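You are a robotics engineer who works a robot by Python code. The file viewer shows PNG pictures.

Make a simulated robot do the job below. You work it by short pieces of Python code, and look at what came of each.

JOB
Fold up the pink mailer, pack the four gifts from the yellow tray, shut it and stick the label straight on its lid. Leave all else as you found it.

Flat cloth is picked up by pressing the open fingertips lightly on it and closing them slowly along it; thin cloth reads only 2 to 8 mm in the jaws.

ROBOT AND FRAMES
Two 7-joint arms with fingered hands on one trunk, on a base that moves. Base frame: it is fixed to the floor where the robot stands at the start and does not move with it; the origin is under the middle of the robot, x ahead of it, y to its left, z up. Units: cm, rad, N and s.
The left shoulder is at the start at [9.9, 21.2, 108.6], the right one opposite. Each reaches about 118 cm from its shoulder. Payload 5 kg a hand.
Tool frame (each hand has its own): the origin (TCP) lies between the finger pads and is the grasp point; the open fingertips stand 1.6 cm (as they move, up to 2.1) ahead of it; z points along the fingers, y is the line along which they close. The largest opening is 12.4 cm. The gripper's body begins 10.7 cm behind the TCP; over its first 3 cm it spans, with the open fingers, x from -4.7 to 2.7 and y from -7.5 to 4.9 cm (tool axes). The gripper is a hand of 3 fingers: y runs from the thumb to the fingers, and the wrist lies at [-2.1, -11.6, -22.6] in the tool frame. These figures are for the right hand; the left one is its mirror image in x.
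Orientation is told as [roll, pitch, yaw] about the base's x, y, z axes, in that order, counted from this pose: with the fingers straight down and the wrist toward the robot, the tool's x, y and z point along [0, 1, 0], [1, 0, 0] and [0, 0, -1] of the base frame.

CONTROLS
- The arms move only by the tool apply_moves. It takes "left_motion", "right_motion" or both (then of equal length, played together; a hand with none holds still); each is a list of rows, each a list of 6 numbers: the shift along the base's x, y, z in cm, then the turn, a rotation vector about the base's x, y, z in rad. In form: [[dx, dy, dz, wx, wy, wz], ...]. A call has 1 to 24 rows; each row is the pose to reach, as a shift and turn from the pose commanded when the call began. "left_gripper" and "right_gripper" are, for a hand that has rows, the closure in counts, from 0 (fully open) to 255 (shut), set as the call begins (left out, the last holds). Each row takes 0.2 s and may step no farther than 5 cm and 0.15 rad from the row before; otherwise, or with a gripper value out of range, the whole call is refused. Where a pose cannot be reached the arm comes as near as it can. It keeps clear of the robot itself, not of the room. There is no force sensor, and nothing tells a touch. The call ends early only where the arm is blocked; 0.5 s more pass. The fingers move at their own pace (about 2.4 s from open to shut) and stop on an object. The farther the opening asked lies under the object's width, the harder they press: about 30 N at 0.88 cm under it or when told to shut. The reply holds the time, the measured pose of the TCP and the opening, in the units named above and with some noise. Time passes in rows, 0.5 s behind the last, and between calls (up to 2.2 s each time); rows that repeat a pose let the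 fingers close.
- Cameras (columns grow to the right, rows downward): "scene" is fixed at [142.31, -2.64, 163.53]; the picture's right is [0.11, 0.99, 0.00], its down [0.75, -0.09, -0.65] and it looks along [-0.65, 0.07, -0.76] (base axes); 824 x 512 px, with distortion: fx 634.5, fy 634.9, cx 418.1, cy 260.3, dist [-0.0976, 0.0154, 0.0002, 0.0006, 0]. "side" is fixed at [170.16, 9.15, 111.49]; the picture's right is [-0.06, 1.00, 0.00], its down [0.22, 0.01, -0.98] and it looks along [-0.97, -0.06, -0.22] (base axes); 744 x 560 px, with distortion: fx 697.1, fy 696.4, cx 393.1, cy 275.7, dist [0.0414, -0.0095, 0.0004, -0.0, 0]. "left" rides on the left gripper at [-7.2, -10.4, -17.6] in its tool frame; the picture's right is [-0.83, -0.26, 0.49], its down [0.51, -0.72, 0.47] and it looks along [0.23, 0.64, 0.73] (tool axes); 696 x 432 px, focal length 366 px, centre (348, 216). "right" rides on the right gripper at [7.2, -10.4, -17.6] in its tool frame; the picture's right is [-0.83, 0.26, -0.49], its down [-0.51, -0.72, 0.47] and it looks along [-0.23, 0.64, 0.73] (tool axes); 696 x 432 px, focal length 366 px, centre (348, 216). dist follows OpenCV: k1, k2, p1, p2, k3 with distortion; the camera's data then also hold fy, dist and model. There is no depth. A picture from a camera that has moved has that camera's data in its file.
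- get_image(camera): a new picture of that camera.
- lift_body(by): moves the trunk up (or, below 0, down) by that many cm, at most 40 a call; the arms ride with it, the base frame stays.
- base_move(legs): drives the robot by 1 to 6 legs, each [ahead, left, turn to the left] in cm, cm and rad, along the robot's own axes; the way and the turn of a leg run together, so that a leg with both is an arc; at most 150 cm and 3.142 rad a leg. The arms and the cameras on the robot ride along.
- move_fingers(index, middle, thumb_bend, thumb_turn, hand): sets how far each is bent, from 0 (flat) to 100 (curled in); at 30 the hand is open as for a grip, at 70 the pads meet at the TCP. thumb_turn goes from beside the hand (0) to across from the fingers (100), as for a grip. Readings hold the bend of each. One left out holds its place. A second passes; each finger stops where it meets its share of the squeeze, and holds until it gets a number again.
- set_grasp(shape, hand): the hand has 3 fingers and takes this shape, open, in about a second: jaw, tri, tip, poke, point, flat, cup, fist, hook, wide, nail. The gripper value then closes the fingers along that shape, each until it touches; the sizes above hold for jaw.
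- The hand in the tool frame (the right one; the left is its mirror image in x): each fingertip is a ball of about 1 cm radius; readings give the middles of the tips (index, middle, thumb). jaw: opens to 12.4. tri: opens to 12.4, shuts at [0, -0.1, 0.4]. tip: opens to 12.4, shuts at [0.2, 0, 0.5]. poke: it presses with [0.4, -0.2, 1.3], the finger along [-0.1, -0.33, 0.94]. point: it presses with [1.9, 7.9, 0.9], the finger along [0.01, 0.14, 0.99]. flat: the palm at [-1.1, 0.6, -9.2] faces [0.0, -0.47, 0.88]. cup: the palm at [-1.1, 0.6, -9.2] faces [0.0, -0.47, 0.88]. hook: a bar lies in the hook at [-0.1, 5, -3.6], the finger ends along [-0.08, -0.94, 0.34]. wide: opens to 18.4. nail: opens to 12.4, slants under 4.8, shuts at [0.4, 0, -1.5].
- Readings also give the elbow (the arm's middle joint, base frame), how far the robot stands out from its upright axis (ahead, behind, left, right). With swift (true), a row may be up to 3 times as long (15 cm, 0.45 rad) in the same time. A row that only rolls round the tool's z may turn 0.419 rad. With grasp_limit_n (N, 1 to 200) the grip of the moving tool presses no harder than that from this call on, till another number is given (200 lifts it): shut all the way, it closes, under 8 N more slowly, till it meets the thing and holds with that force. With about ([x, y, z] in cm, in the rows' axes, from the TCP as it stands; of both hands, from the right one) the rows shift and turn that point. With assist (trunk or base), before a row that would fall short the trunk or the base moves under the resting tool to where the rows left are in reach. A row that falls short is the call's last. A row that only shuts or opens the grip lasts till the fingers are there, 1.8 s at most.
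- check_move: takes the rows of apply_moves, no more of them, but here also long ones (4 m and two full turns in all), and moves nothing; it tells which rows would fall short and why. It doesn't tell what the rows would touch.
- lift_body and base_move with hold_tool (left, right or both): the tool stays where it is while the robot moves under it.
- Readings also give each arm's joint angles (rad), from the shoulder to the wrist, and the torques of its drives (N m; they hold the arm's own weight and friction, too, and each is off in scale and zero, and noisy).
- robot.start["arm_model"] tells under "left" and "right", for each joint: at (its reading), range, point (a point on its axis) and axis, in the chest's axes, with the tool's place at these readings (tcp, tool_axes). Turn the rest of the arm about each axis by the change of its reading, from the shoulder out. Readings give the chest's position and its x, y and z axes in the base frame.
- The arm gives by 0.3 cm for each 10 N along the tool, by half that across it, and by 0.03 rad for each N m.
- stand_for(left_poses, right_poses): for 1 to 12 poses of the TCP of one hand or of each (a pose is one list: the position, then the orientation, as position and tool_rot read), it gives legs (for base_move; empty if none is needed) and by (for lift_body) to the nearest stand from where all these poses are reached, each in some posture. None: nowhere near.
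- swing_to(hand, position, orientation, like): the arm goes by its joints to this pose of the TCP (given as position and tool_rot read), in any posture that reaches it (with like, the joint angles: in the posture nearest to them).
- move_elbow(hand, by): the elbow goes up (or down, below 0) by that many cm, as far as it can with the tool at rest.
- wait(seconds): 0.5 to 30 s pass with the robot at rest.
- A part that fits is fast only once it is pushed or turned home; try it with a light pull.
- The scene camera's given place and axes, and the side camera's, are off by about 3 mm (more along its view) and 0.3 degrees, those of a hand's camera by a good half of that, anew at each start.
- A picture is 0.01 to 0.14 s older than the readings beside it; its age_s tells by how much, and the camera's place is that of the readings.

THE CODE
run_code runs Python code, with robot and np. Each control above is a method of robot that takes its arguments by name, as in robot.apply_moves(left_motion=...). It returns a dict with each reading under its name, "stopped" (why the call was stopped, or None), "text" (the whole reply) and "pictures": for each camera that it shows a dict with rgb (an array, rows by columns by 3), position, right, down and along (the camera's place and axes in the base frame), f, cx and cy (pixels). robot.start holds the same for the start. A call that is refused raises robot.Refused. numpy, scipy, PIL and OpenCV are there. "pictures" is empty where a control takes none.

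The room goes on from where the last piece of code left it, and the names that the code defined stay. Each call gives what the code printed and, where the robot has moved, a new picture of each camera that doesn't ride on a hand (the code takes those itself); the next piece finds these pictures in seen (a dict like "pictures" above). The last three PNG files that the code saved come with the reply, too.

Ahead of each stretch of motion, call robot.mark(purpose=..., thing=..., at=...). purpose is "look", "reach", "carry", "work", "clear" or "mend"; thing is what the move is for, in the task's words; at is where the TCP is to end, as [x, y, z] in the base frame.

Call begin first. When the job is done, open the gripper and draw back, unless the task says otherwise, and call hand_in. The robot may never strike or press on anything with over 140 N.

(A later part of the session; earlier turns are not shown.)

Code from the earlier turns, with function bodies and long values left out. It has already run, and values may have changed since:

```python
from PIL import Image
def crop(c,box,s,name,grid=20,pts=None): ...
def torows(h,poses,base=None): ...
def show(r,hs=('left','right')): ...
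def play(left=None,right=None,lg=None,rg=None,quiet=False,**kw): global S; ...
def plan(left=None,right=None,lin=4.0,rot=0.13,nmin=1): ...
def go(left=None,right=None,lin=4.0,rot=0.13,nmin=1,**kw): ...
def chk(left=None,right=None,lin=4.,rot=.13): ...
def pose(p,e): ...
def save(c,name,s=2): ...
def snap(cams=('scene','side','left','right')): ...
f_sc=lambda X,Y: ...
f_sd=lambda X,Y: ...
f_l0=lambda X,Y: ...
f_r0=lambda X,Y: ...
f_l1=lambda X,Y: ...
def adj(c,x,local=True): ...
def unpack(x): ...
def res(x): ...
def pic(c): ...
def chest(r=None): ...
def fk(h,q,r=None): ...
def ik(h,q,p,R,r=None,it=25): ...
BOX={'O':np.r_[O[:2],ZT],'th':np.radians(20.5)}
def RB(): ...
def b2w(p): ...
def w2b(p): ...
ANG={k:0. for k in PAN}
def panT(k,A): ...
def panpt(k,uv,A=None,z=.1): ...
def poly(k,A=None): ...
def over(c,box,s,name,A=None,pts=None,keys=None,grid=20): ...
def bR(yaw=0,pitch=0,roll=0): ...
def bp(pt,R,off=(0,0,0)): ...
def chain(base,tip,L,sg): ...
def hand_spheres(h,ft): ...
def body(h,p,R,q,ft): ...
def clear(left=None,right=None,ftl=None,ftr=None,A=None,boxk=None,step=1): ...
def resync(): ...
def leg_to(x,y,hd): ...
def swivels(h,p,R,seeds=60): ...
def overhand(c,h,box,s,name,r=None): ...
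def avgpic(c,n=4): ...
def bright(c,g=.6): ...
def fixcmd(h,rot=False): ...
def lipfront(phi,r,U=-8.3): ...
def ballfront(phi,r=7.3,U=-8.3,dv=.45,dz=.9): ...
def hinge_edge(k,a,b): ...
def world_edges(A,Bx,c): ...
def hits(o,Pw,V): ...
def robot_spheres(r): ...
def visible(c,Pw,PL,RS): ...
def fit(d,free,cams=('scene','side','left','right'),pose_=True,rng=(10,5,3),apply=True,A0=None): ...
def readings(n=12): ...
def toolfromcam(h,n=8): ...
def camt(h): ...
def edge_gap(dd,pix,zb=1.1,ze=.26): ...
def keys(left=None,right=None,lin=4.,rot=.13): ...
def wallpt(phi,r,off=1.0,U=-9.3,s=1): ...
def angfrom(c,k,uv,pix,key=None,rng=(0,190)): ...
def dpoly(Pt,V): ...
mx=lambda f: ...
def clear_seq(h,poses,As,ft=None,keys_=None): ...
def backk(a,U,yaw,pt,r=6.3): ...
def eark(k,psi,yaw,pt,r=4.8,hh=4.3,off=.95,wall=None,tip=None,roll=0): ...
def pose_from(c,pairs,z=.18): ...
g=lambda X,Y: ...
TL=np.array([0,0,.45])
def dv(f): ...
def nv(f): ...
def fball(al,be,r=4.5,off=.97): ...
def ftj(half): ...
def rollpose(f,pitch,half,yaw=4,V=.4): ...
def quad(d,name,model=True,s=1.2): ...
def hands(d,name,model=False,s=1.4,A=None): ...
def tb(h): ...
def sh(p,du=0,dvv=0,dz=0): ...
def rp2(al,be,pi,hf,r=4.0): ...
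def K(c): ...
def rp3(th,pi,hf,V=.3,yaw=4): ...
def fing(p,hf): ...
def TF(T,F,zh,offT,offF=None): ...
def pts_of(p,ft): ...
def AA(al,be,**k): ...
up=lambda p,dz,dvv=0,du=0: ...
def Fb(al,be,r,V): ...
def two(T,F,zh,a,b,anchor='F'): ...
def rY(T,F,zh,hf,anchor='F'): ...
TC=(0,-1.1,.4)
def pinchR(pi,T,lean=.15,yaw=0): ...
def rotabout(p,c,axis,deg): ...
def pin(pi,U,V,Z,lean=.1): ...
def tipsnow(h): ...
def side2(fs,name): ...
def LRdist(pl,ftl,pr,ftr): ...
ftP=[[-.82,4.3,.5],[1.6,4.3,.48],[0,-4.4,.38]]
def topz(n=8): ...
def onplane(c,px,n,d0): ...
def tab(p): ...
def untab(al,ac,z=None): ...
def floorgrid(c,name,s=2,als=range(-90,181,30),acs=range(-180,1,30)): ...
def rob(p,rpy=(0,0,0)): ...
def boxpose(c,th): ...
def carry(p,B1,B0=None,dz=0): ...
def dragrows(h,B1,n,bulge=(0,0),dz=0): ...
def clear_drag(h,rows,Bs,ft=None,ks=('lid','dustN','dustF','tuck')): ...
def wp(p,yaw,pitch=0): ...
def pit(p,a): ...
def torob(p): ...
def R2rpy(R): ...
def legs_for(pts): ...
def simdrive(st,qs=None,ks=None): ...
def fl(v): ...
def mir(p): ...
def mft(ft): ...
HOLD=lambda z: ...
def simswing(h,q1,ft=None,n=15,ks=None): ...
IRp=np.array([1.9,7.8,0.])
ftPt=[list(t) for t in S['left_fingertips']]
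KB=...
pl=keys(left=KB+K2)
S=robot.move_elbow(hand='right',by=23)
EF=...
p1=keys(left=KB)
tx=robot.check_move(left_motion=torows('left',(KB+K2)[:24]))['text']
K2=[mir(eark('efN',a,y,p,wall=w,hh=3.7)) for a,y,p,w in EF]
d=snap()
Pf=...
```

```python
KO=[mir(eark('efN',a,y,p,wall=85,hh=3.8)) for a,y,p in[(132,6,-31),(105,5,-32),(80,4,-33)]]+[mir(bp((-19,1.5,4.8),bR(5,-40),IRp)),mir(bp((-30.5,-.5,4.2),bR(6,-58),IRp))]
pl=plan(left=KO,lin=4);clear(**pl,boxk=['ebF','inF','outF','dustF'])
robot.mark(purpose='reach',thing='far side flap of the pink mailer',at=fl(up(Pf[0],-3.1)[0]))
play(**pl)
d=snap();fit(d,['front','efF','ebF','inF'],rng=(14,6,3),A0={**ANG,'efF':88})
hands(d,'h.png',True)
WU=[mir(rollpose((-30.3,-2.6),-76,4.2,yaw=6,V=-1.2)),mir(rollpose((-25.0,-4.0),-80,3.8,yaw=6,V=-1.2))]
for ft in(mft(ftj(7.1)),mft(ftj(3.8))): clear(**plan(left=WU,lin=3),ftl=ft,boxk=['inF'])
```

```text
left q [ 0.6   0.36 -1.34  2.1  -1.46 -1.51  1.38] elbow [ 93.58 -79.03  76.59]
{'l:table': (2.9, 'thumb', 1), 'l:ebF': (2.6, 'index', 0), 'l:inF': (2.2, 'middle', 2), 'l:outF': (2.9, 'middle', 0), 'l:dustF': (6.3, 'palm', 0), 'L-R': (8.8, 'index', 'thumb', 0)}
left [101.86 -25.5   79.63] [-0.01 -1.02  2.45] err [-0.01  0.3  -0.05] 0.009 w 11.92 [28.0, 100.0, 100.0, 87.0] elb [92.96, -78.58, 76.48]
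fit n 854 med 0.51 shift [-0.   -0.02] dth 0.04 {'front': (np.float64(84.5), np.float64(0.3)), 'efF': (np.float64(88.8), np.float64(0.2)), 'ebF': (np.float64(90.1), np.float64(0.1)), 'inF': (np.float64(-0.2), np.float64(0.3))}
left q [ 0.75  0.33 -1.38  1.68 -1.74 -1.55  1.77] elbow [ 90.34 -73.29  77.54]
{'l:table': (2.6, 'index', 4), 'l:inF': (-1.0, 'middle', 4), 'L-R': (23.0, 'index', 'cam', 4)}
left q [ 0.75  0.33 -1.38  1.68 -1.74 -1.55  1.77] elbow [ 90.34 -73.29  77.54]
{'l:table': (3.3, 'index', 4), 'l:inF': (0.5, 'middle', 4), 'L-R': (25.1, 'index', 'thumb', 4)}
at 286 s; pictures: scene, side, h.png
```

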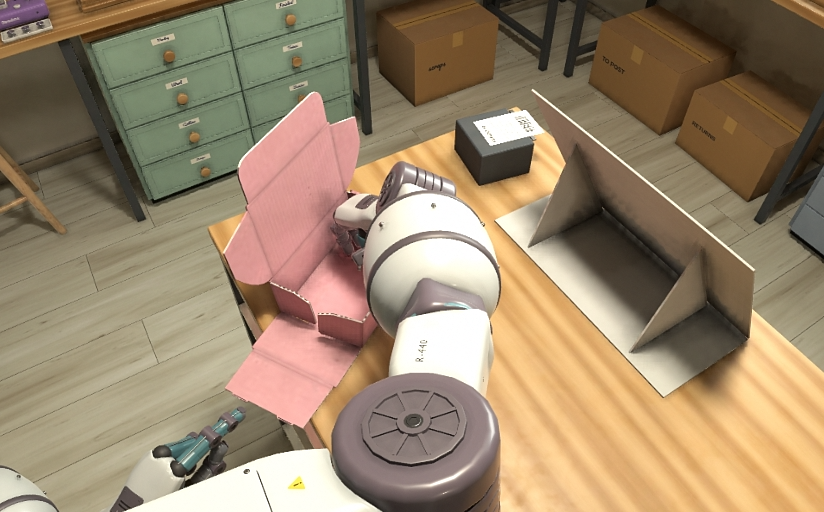

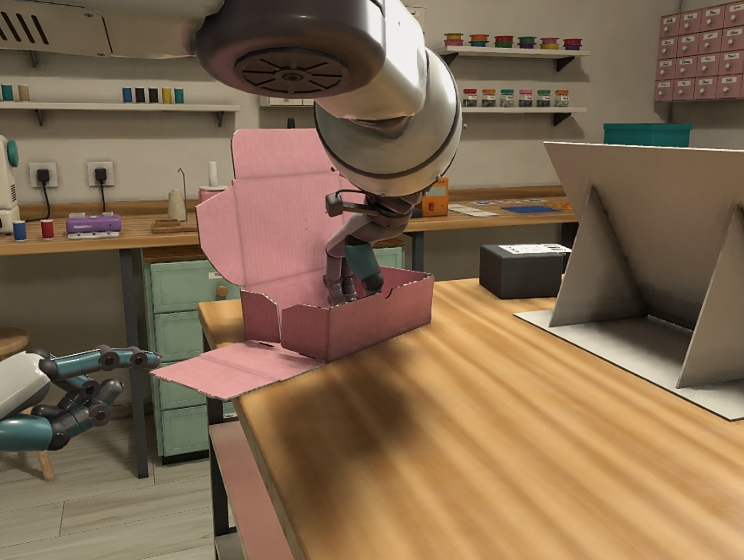

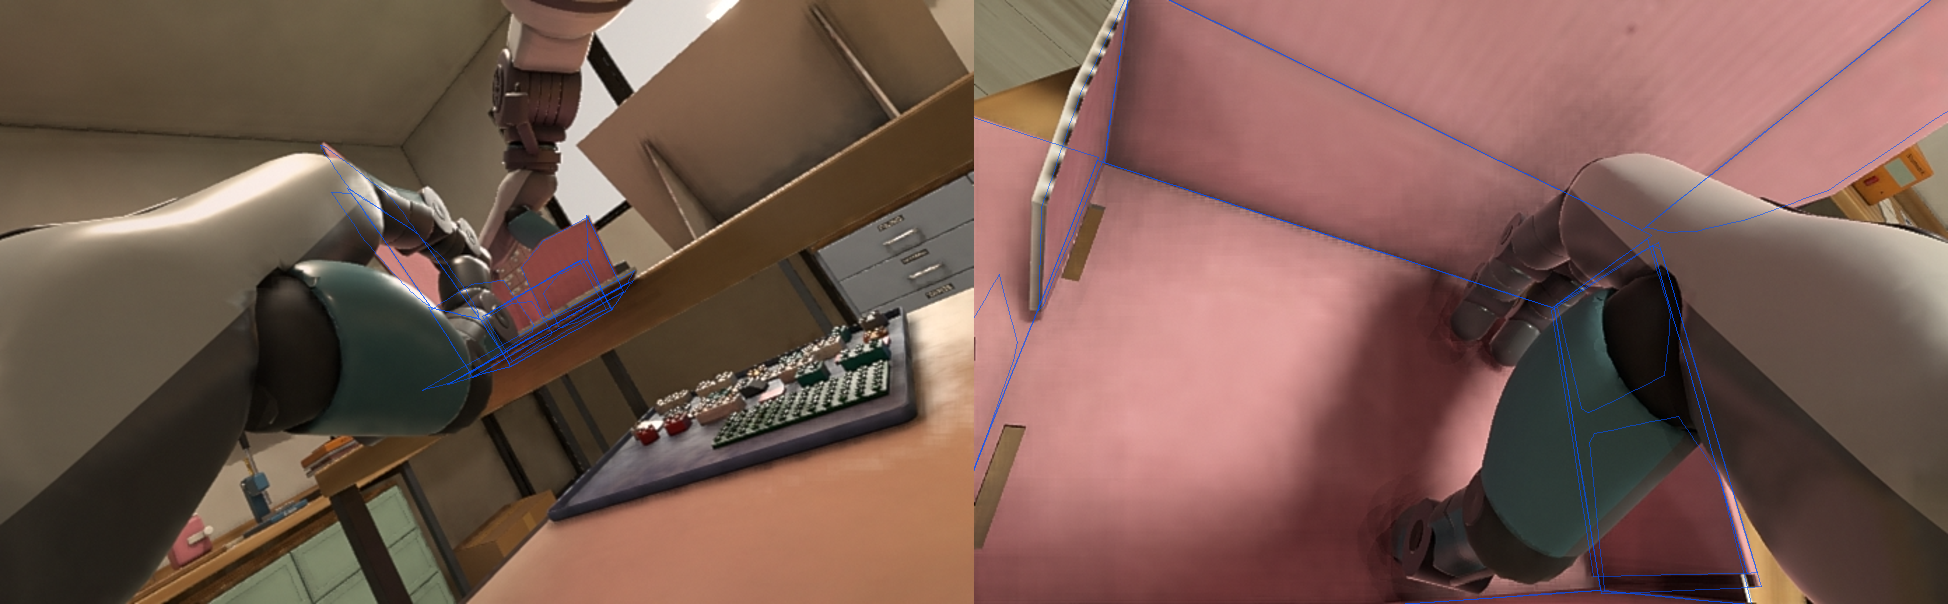

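```python
S=robot.set_grasp(shape='jaw',hand='left');fixcmd('left',True)
def rpf(al,be,pi,r_,hf=3.8,V=-1.0,yaw=5,du=0,dz=0): f=fball(al,be,r_);return mir(rollpose((f[0]+du,f[1]+dz),pi,hf,yaw=yaw,V=V))
WU=[mir(rollpose((-30.6,-3.6),-78,4.2,yaw=6,V=-1.2)),mir(rollpose((-25.0,-4.0),-80,3.8,yaw=6,V=-1.2))]
play(**plan(left=WU,lin=2.4,rot=.09),lg=140);print(tb('left'))
SQ=[(0,0,-80,5.1),(20,8,-80,5.1),(40,17,-80,5.1),(60,26,-77,5.0),(78,35,-71,4.85),(88.5,45,-62,4.7),(89,68,-52,4.5),(89,90,-39,4.4)]
Pf=[rpf(*s,du=0,dz=(-.3 if s[1]>60 else 0)) for s in SQ]
for p in Pf[-4:]: print(pts_of(p,mft(ftj(3.8))).tolist())
pl=keys(left=Pf,lin=2.6,rot=.11);clear(**pl,ftl=mft(ftj(3.8)),boxk=['dustF','lid'])
robot.mark(purpose='work',thing='far side wall of the pink mailer',at=fl(Pf[-1][0]))
play(**keys(left=Pf[:5],lin=2.6,rot=.11));print(tb('left'),tb('right'))
d=snap();fit(d,['outF','inF'],rng=(12,6,3),A0={**ANG,'outF':78,'brF':17,'inF':17})
hands(d,'h.png',True)
```

```text
left [ 96.13 -19.99  74.71] [ 0.01 -1.4   2.43] err [ 0.04 -0.34  0.22] 0.005 w 5.61 [52.0, 52.0, 52.0, 100.0] elb [89.88, -73.68, 77.54]
[[ 25.45  -0.12  -3.84]
 [ 25.05  -2.56  -3.7 ]
 [ 26.73  -1.24 -11.28]]
[[12.15, 0.2, 12.87], [11.96, -2.25, 12.87], [14.66, -0.88, 5.72]]
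[[9.1, 0.2, 12.22], [8.91, -2.25, 12.23], [12.69, -0.97, 5.57]]
[[7.7, 0.2, 10.44], [7.5, -2.25, 10.46], [12.38, -1.07, 4.53]]
[[6.99, 0.2, 8.77], [6.79, -2.25, 8.78], [12.87, -1.17, 4.08]]
left q [ 0.96  0.29 -0.94  2.07 -0.62 -1.47  1.04] elbow [ 84.42 -64.57  81.32]
{'l:table': (2.0, 'thumb', 8), 'l:dustF': (3.4, 'palm', 18), 'l:lid': (4.8, 'middle', 19), 'L-R': (5.2, 'index', 'cam', 19)}
left [ 86.25 -12.8   91.9 ] [ 0.01 -1.24  2.44] err [ 0.34 -0.24  0.32] 0.010 w 5.6 [52.0, 52.0, 52.0, 100.0] elb [84.12, -68.95, 80.38]
[[12.68  0.35 13.13]
 [12.31 -2.21 13.14]
 [15.12 -0.88  6.01]] [[-4.14 -4.04  1.4 ]
 [-6.4  -3.02  1.51]
 [-1.28  5.17  1.48]]
fit n 725 med 0.51 shift [-0.01 -0.01] dth -0.06 {'outF': (np.float64(86.1), np.float64(0.1)), 'inF': (np.float64(-3.7), np.float64(0.6))}
at 292 s; pictures: scene, side, h.png
```

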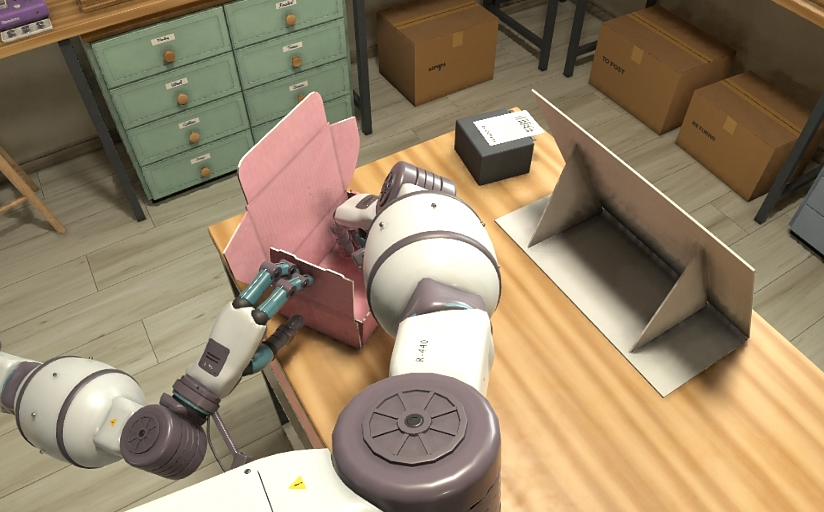

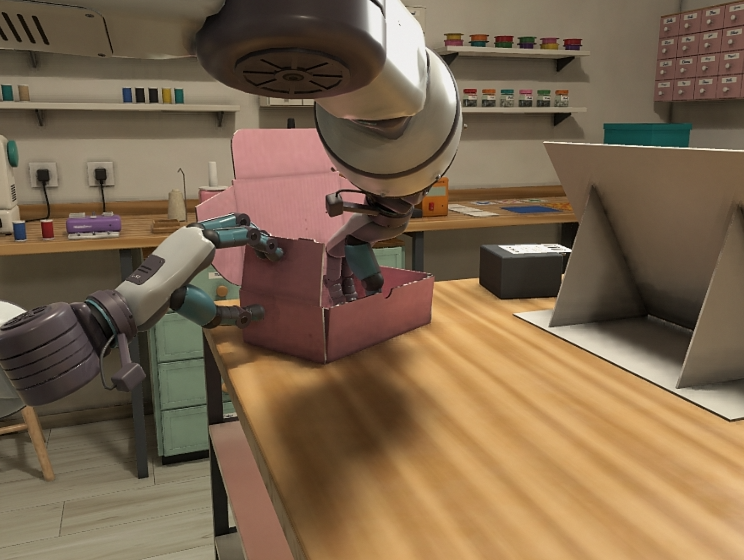

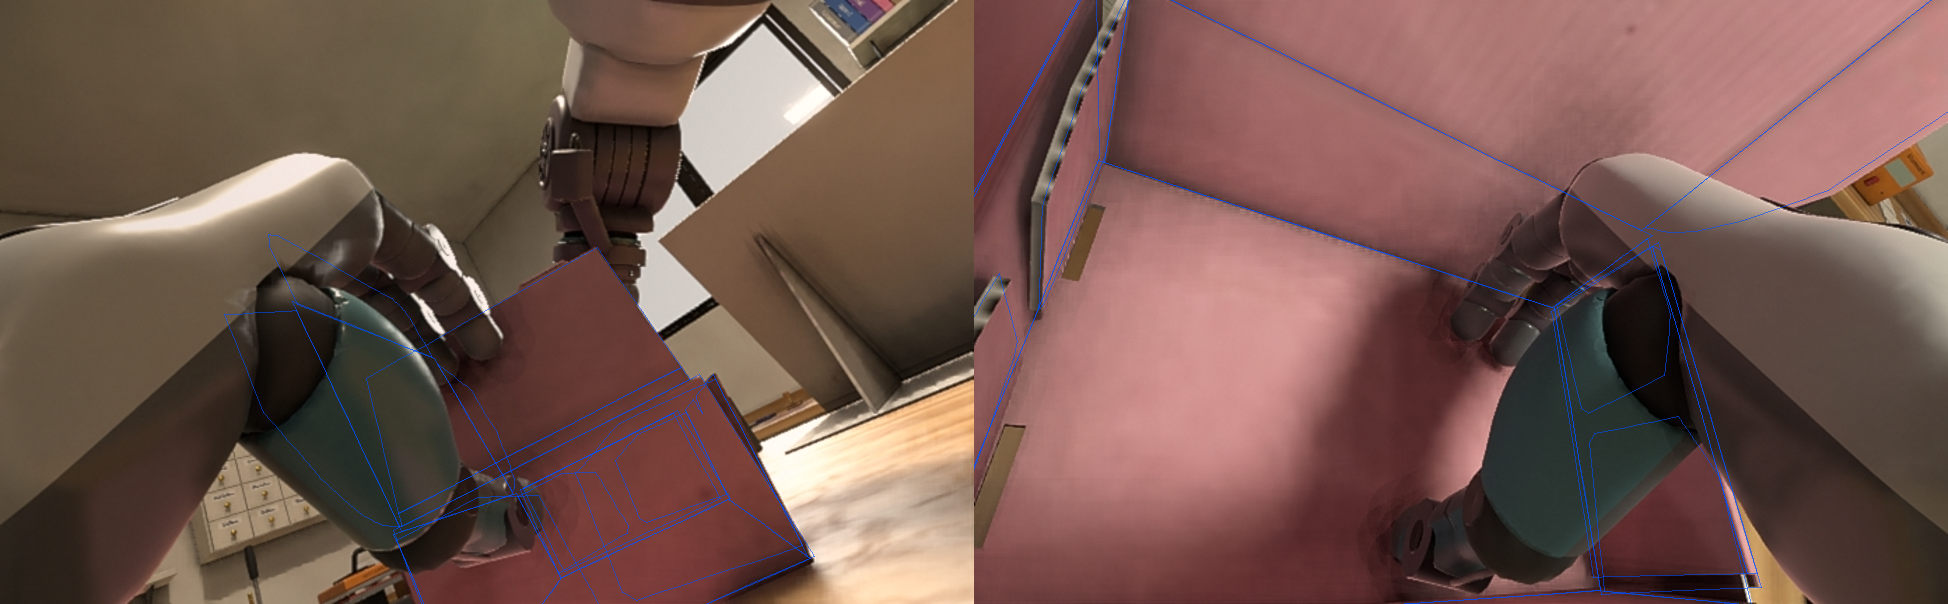

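```python
import inspect
print(BOX, ANG)
print(tb('left'), tb('right'))
```

```text
{'O': array([74.94, -4.19, 82.1 ]), 'th': np.float64(-0.5954776452552901)} {'base': 0.0, 'front': np.float64(84.48358903221087), 'back': np.float64(85.53970724010688), 'lid': np.float64(-2.370894249158955), 'tuck': 0.0, 'efF': np.float64(88.77555211195175), 'ebF': np.float64(90.06923057381513), 'outF': np.float64(86.10324170253045), 'brF': 17, 'inF': np.float64(-3.727545327556747), 'dustF': 0.0, 'efN': 90, 'ebN': 90, 'outN': 90, 'brN': 92, 'inN': 87, 'dustN': 0.0}
[[12.69  0.37 13.13]
 [12.31 -2.2  13.14]
 [15.13 -0.86  6.01]] [[-4.13 -4.04  1.4 ]
 [-6.39 -3.02  1.51]
 [-1.28  5.18  1.48]]
at 292 s; pictures: none, as the robot has not moved
```

```python
print(TC, TL, ftP)
d=snap()
Image.fromarray(d['scene']['rgb']).resize((1648,1024)).save('a.png')
Image.fromarray(d['left']['rgb']).resize((1392,864)).save('b.png')
Image.fromarray(d['right']['rgb']).resize((1392,864)).save('c.png')
```

```text
(0, -1.1, 0.4) [0.   0.   0.45] [[-0.82, 4.3, 0.5], [1.6, 4.3, 0.48], [0, -4.4, 0.38]]
at 292 s; pictures: a.png, b.png, c.png
```

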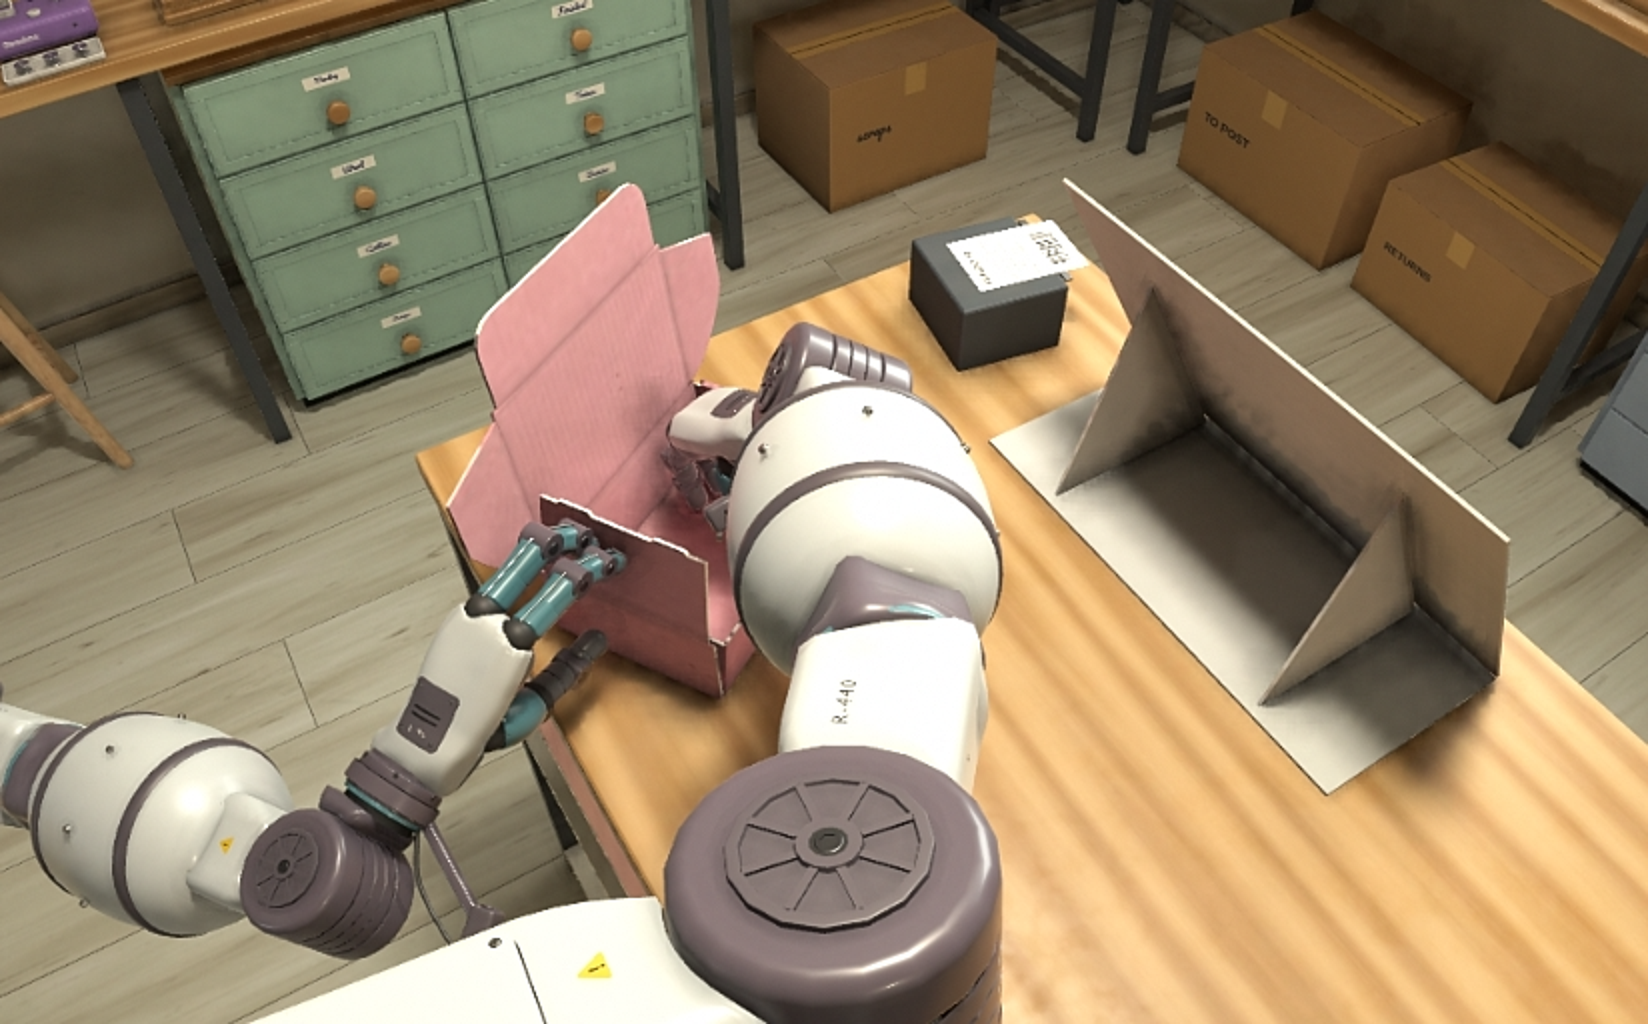

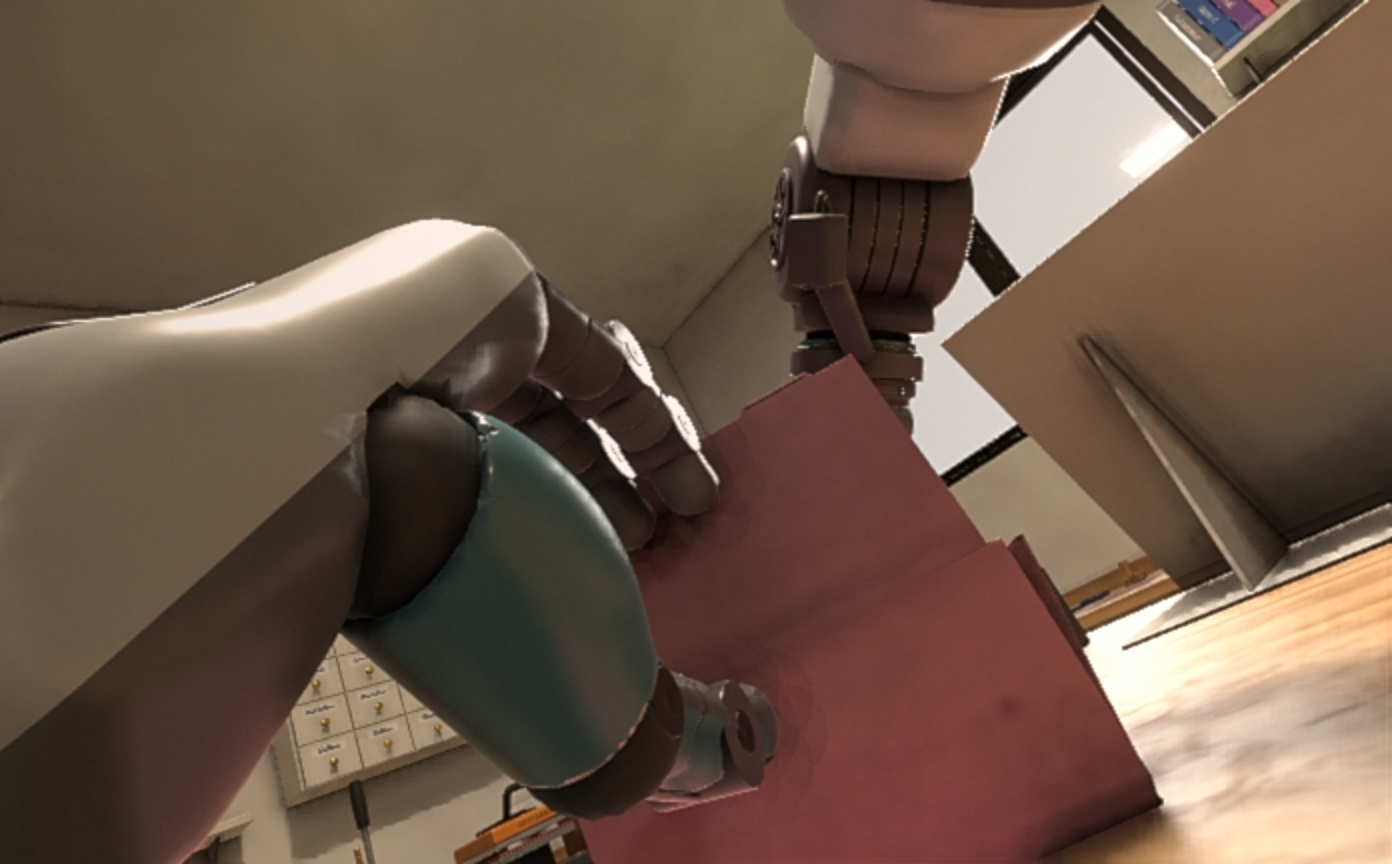

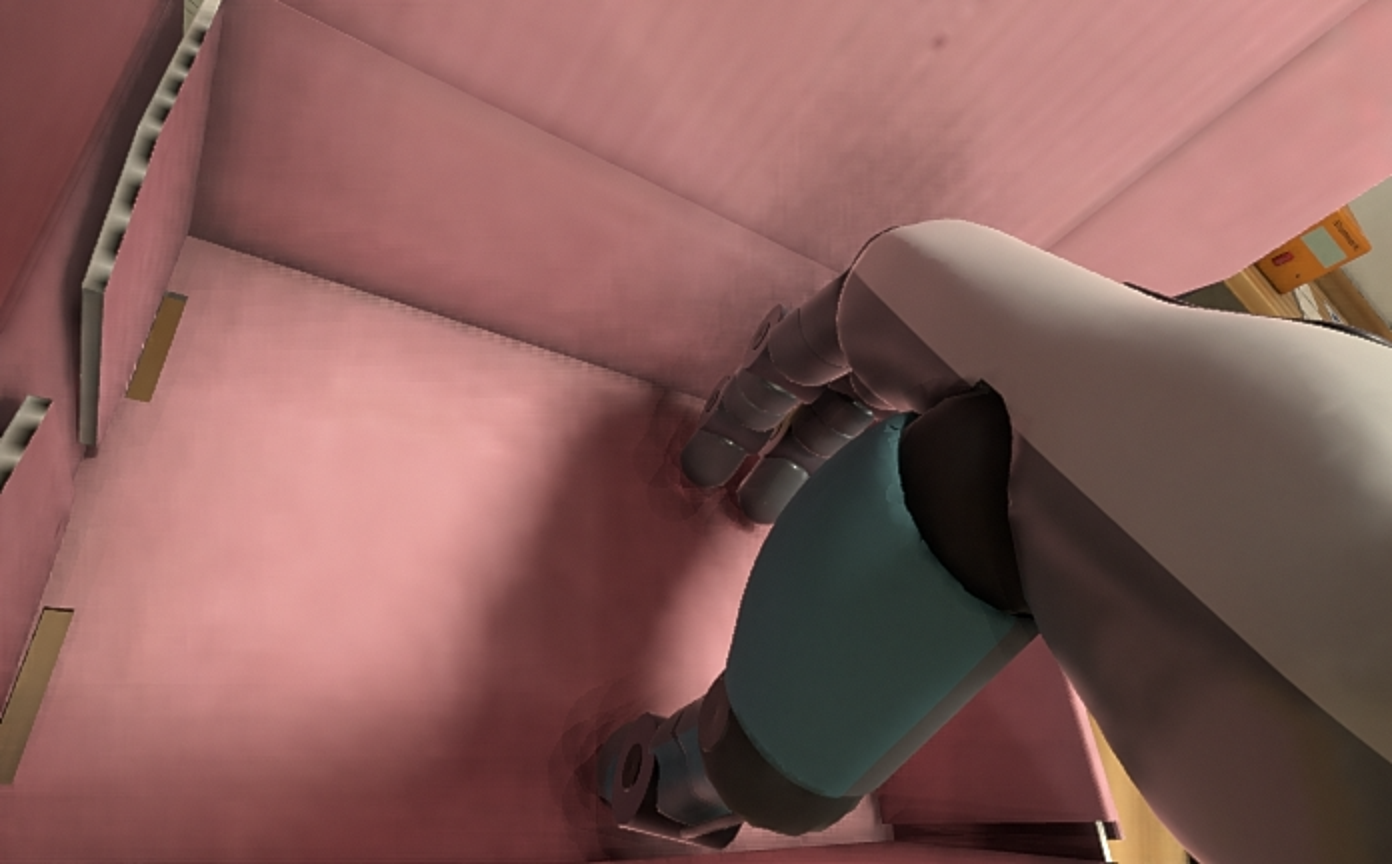

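```python
ftL=lambda half: mft(ftj(half))
for p_ in Pf[4:]:
    print(np.array([w2b(x) for x in pts_of(p_,ftL(3.8))]).round(2).tolist())
print('pinch')
for a in [(-15,-11.3,0,1.9),(-11,-11.3,0,1.7)]:
    p_=mir(pin(*a));print(np.array([w2b(x) for x in pts_of(p_,ftL(1.25))]).round(2).tolist())
print(S['left_fingertips'],S['left_joint angles'])
fit(d,['front','back','lid','outF','inF','efF','ebF'],rng=(6,3),apply=False)
over(d['right'],(0,0,696,432),2,'c.png')
over(d['scene'],(200,160,420,380),5,'a.png')
```

```text
[[-54.44, -31.58, -69.23], [-53.23, -33.7, -69.23], [-51.77, -31.06, -76.38]]
[[-56.97, -33.29, -69.88], [-55.76, -35.41, -69.87], [-53.35, -32.23, -76.53]]
[[-58.14, -34.08, -71.66], [-56.92, -36.21, -71.64], [-53.55, -32.5, -77.57]]
[[-58.72, -34.48, -73.33], [-57.52, -36.61, -73.32], [-53.08, -32.3, -78.02]]
pinch
[[-57.03, -32.61, -80.2], [-55.61, -34.59, -79.95], [-54.52, -31.92, -80.65]]
[[-57.03, -32.61, -80.53], [-55.62, -34.6, -80.27], [-54.5, -31.9, -80.81]]
[[-1.0, 3.68, 0.43], [1.59, 3.72, 0.55], [-0.03, -3.89, 0.35]] [0.904, 0.37, -1.15, 2.011, -1.306, -1.339, 1.386]
fit n 742 med 0.52 shift [-0.02 -0.01] dth -0.02 {'front': (np.float64(85.0), np.float64(0.3)), 'back': (np.float64(85.7), np.float64(0.2)), 'lid': (np.float64(-2.4), np.float64(0.3)), 'outF': (np.float64(86.2), np.float64(0.1)), 'inF': (np.float64(-4.0), np.float64(0.5)), 'efF': (np.float64(89.9), np.float64(0.2)), 'ebF': (np.float64(89.9), np.float64(0.2))}
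at 292 s; pictures: c.png, a.png
```

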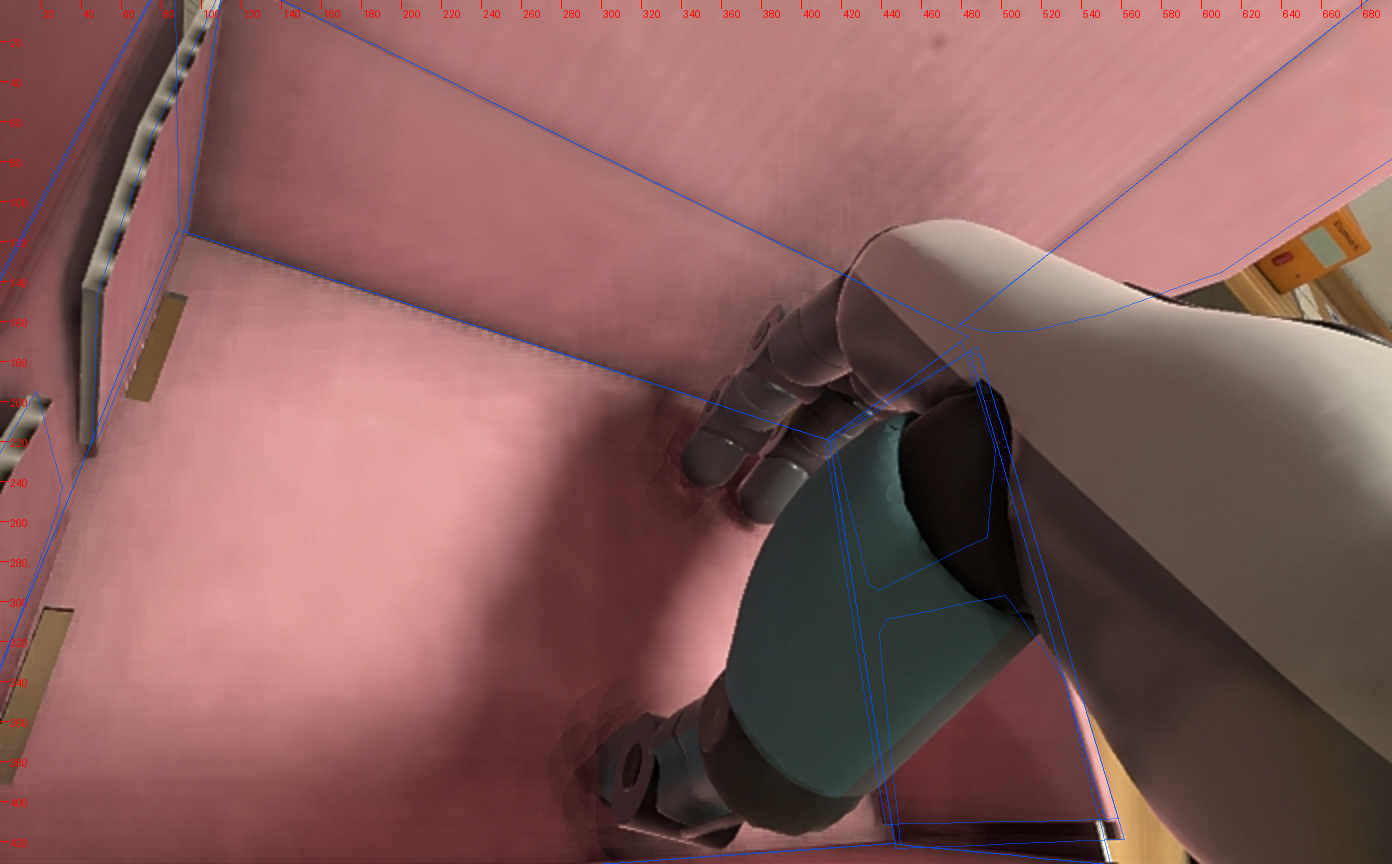

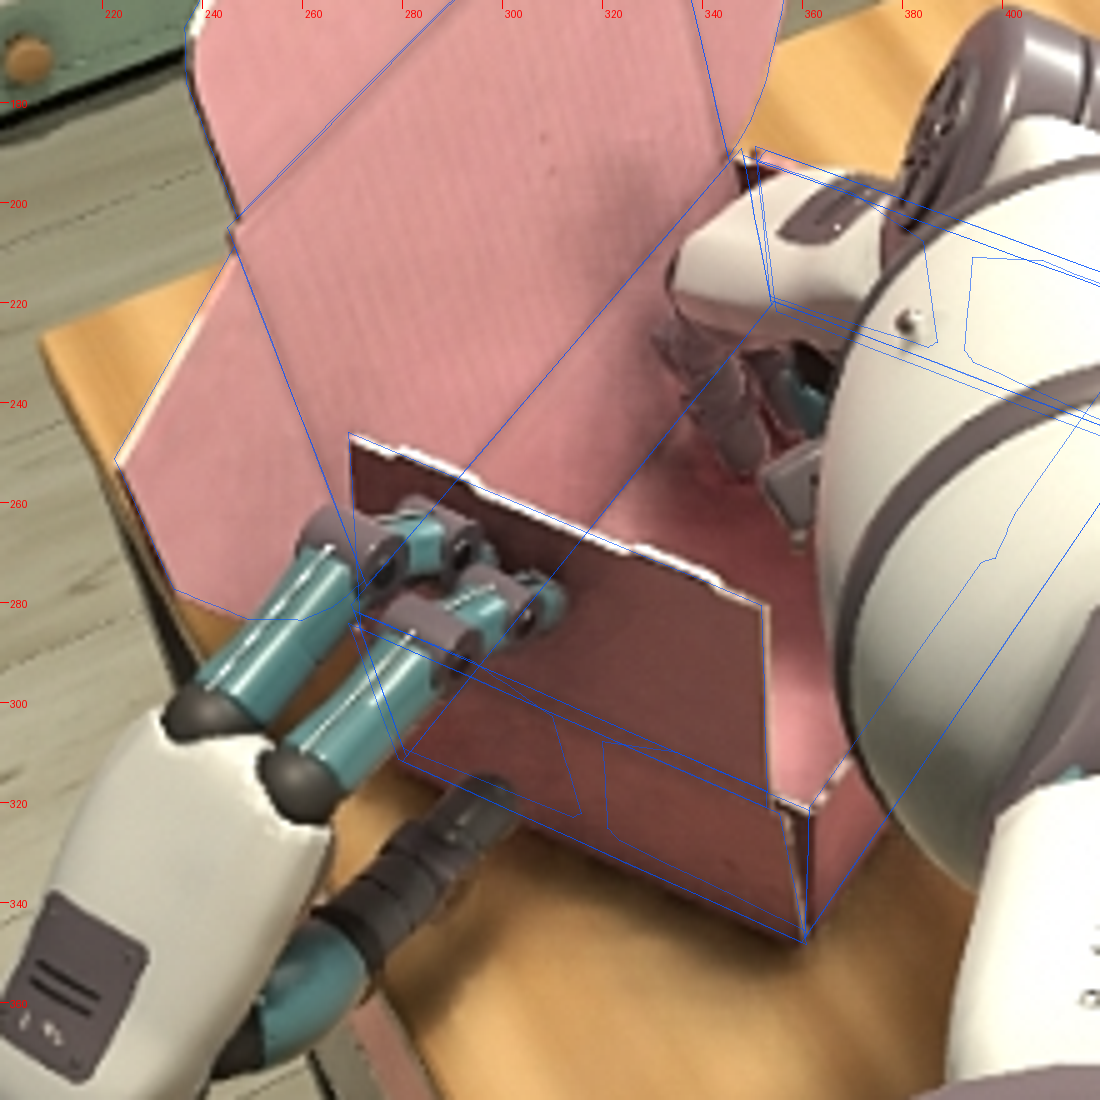

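```python
print(poly('efF').round(2));print(poly('ebF').round(2));print(poly('inF').round(2))
for p_ in Pf[4:]:
    print(np.round(pts_of(p_,ftL(3.8)),2).tolist())
print('pinch')
for a in [(-15,-11.3,0,1.9),(-11,-11.3,0,1.7)]:
    p_=mir(pin(*a));print(np.round(pts_of(p_,ftL(1.25)),2).tolist())
for al,be,pi,r_,hf in [(89.5,108,-30,5,3.8),(90,125,-22,5.7,3.8),(90,140,-19,5.7,2.9),(90,160,-15,5.7,2.0),(90,175,-12,5.7,1.3)]:
    p_=rpf(al,be,pi,r_,hf);print(be,np.round(pts_of(p_,ftL(hf)),2).tolist())
```

```text
[[11.35  7.44  0.5 ]
 [11.49  0.92  1.13]
 [11.5   0.56  1.56]
 [11.5   1.02  6.29]
 [11.44  3.68  7.34]
 [11.35  8.08  7.17]]
[[11.35 -7.43  0.5 ]
 [11.34 -0.9   1.01]
 [11.34 -0.53  1.44]
 [11.34 -0.9   6.17]
 [11.34 -3.55  7.27]
 [11.35 -7.95  7.18]]
[[11.92 -7.1   8.17]
 [10.77 -6.85 15.17]
 [10.77  6.85 15.17]
 [11.92  7.1   8.17]]
[[12.16, 0.21, 12.87], [11.97, -2.23, 12.87], [14.66, -0.86, 5.72]]
[[9.11, 0.21, 12.22], [8.92, -2.23, 12.23], [12.7, -0.95, 5.57]]
[[7.7, 0.21, 10.44], [7.51, -2.23, 10.46], [12.38, -1.05, 4.53]]
[[6.99, 0.21, 8.77], [6.79, -2.23, 8.78], [12.88, -1.15, 4.08]]
pinch
[[9.44, 0.81, 1.9], [9.5, -1.63, 2.15], [11.9, -0.03, 1.45]]
[[9.44, 0.81, 1.57], [9.49, -1.63, 1.83], [11.93, -0.03, 1.29]]
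108 [[6.18, 0.2, 7.37], [5.97, -2.25, 7.39], [12.72, -1.23, 3.67]]
125 [[5.9, 0.2, 5.39], [5.69, -2.25, 5.41], [12.89, -1.27, 2.66]]
140 [[6.68, 0.2, 4.05], [6.48, -2.25, 4.07], [12.11, -1.13, 2.28]]
160 [[8.2, 0.2, 2.67], [7.99, -2.25, 2.69], [12.01, -0.99, 1.75]]
175 [[9.59, 0.2, 2.02], [9.38, -2.25, 2.04], [12.08, -0.88, 1.6]]
at 292 s; pictures: none, as the robot has not moved
```

```python
Pg=[Pf[5],rpf(89,68,-51,4.5),Pf[7],rpf(89.5,106,-30,5)]
pl=keys(left=Pg,lin=2.2,rot=.11);print(len(pl['left']))
clear(left=pl['left'],ftl=ftL(3.8),boxk=['lid','dustF','back'])
r=robot.check_move(left_motion=torows('left',pl['left']));print(r['text'][:200])
if r['text'].startswith('every row'):
    robot.mark(purpose='work',thing='far side wall of the pink mailer',at=[float(x) for x in Pg[-1][0]])
    play(**pl)
    print(tb('left'),tb('right'))
    d=snap()
    Image.fromarray(d['left']['rgb']).resize((1392,864)).save('b.png')
    Image.fromarray(d['right']['rgb']).resize((1392,864)).save('c.png')
    crop(d['scene'],(200,160,420,380),5,'a.png')
```

```text
8
left q [ 0.98  0.25 -0.87  2.06 -0.46 -1.54  0.96] elbow [ 84.78 -62.71  81.64]
{'l:table': (2.9, 'thumb', 7), 'l:lid': (4.4, 'palm', 7), 'l:dustF': (3.2, 'palm', 7), 'l:back': (4.7, 'middle', 7), 'L-R': (4.3, 'middle', 'palm', 7)}
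every row is in reach
left fingertips at the last pose, as now bent (base frame): [[80.4, -7.8, 89.9], [78.8, -9.6, 89.9], [85.0, -12.7, 86.2]]
left [ 82.68 -10.8   88.56] [ 0.   -0.53  2.45] err [ 0.34 -0.45  0.35] 0.006 w 5.55 [52.0, 52.0, 52.0, 100.0] elb [84.22, -62.64, 81.68]
[[ 6.82  0.17  7.94]
 [ 6.49 -2.4   7.86]
 [13.29 -1.4   4.2 ]] [[-4.11 -4.04  1.4 ]
 [-6.38 -3.03  1.51]
 [-1.32  5.23  1.51]]
at 294 s; pictures: scene, side, b.png, c.png, a.png
```

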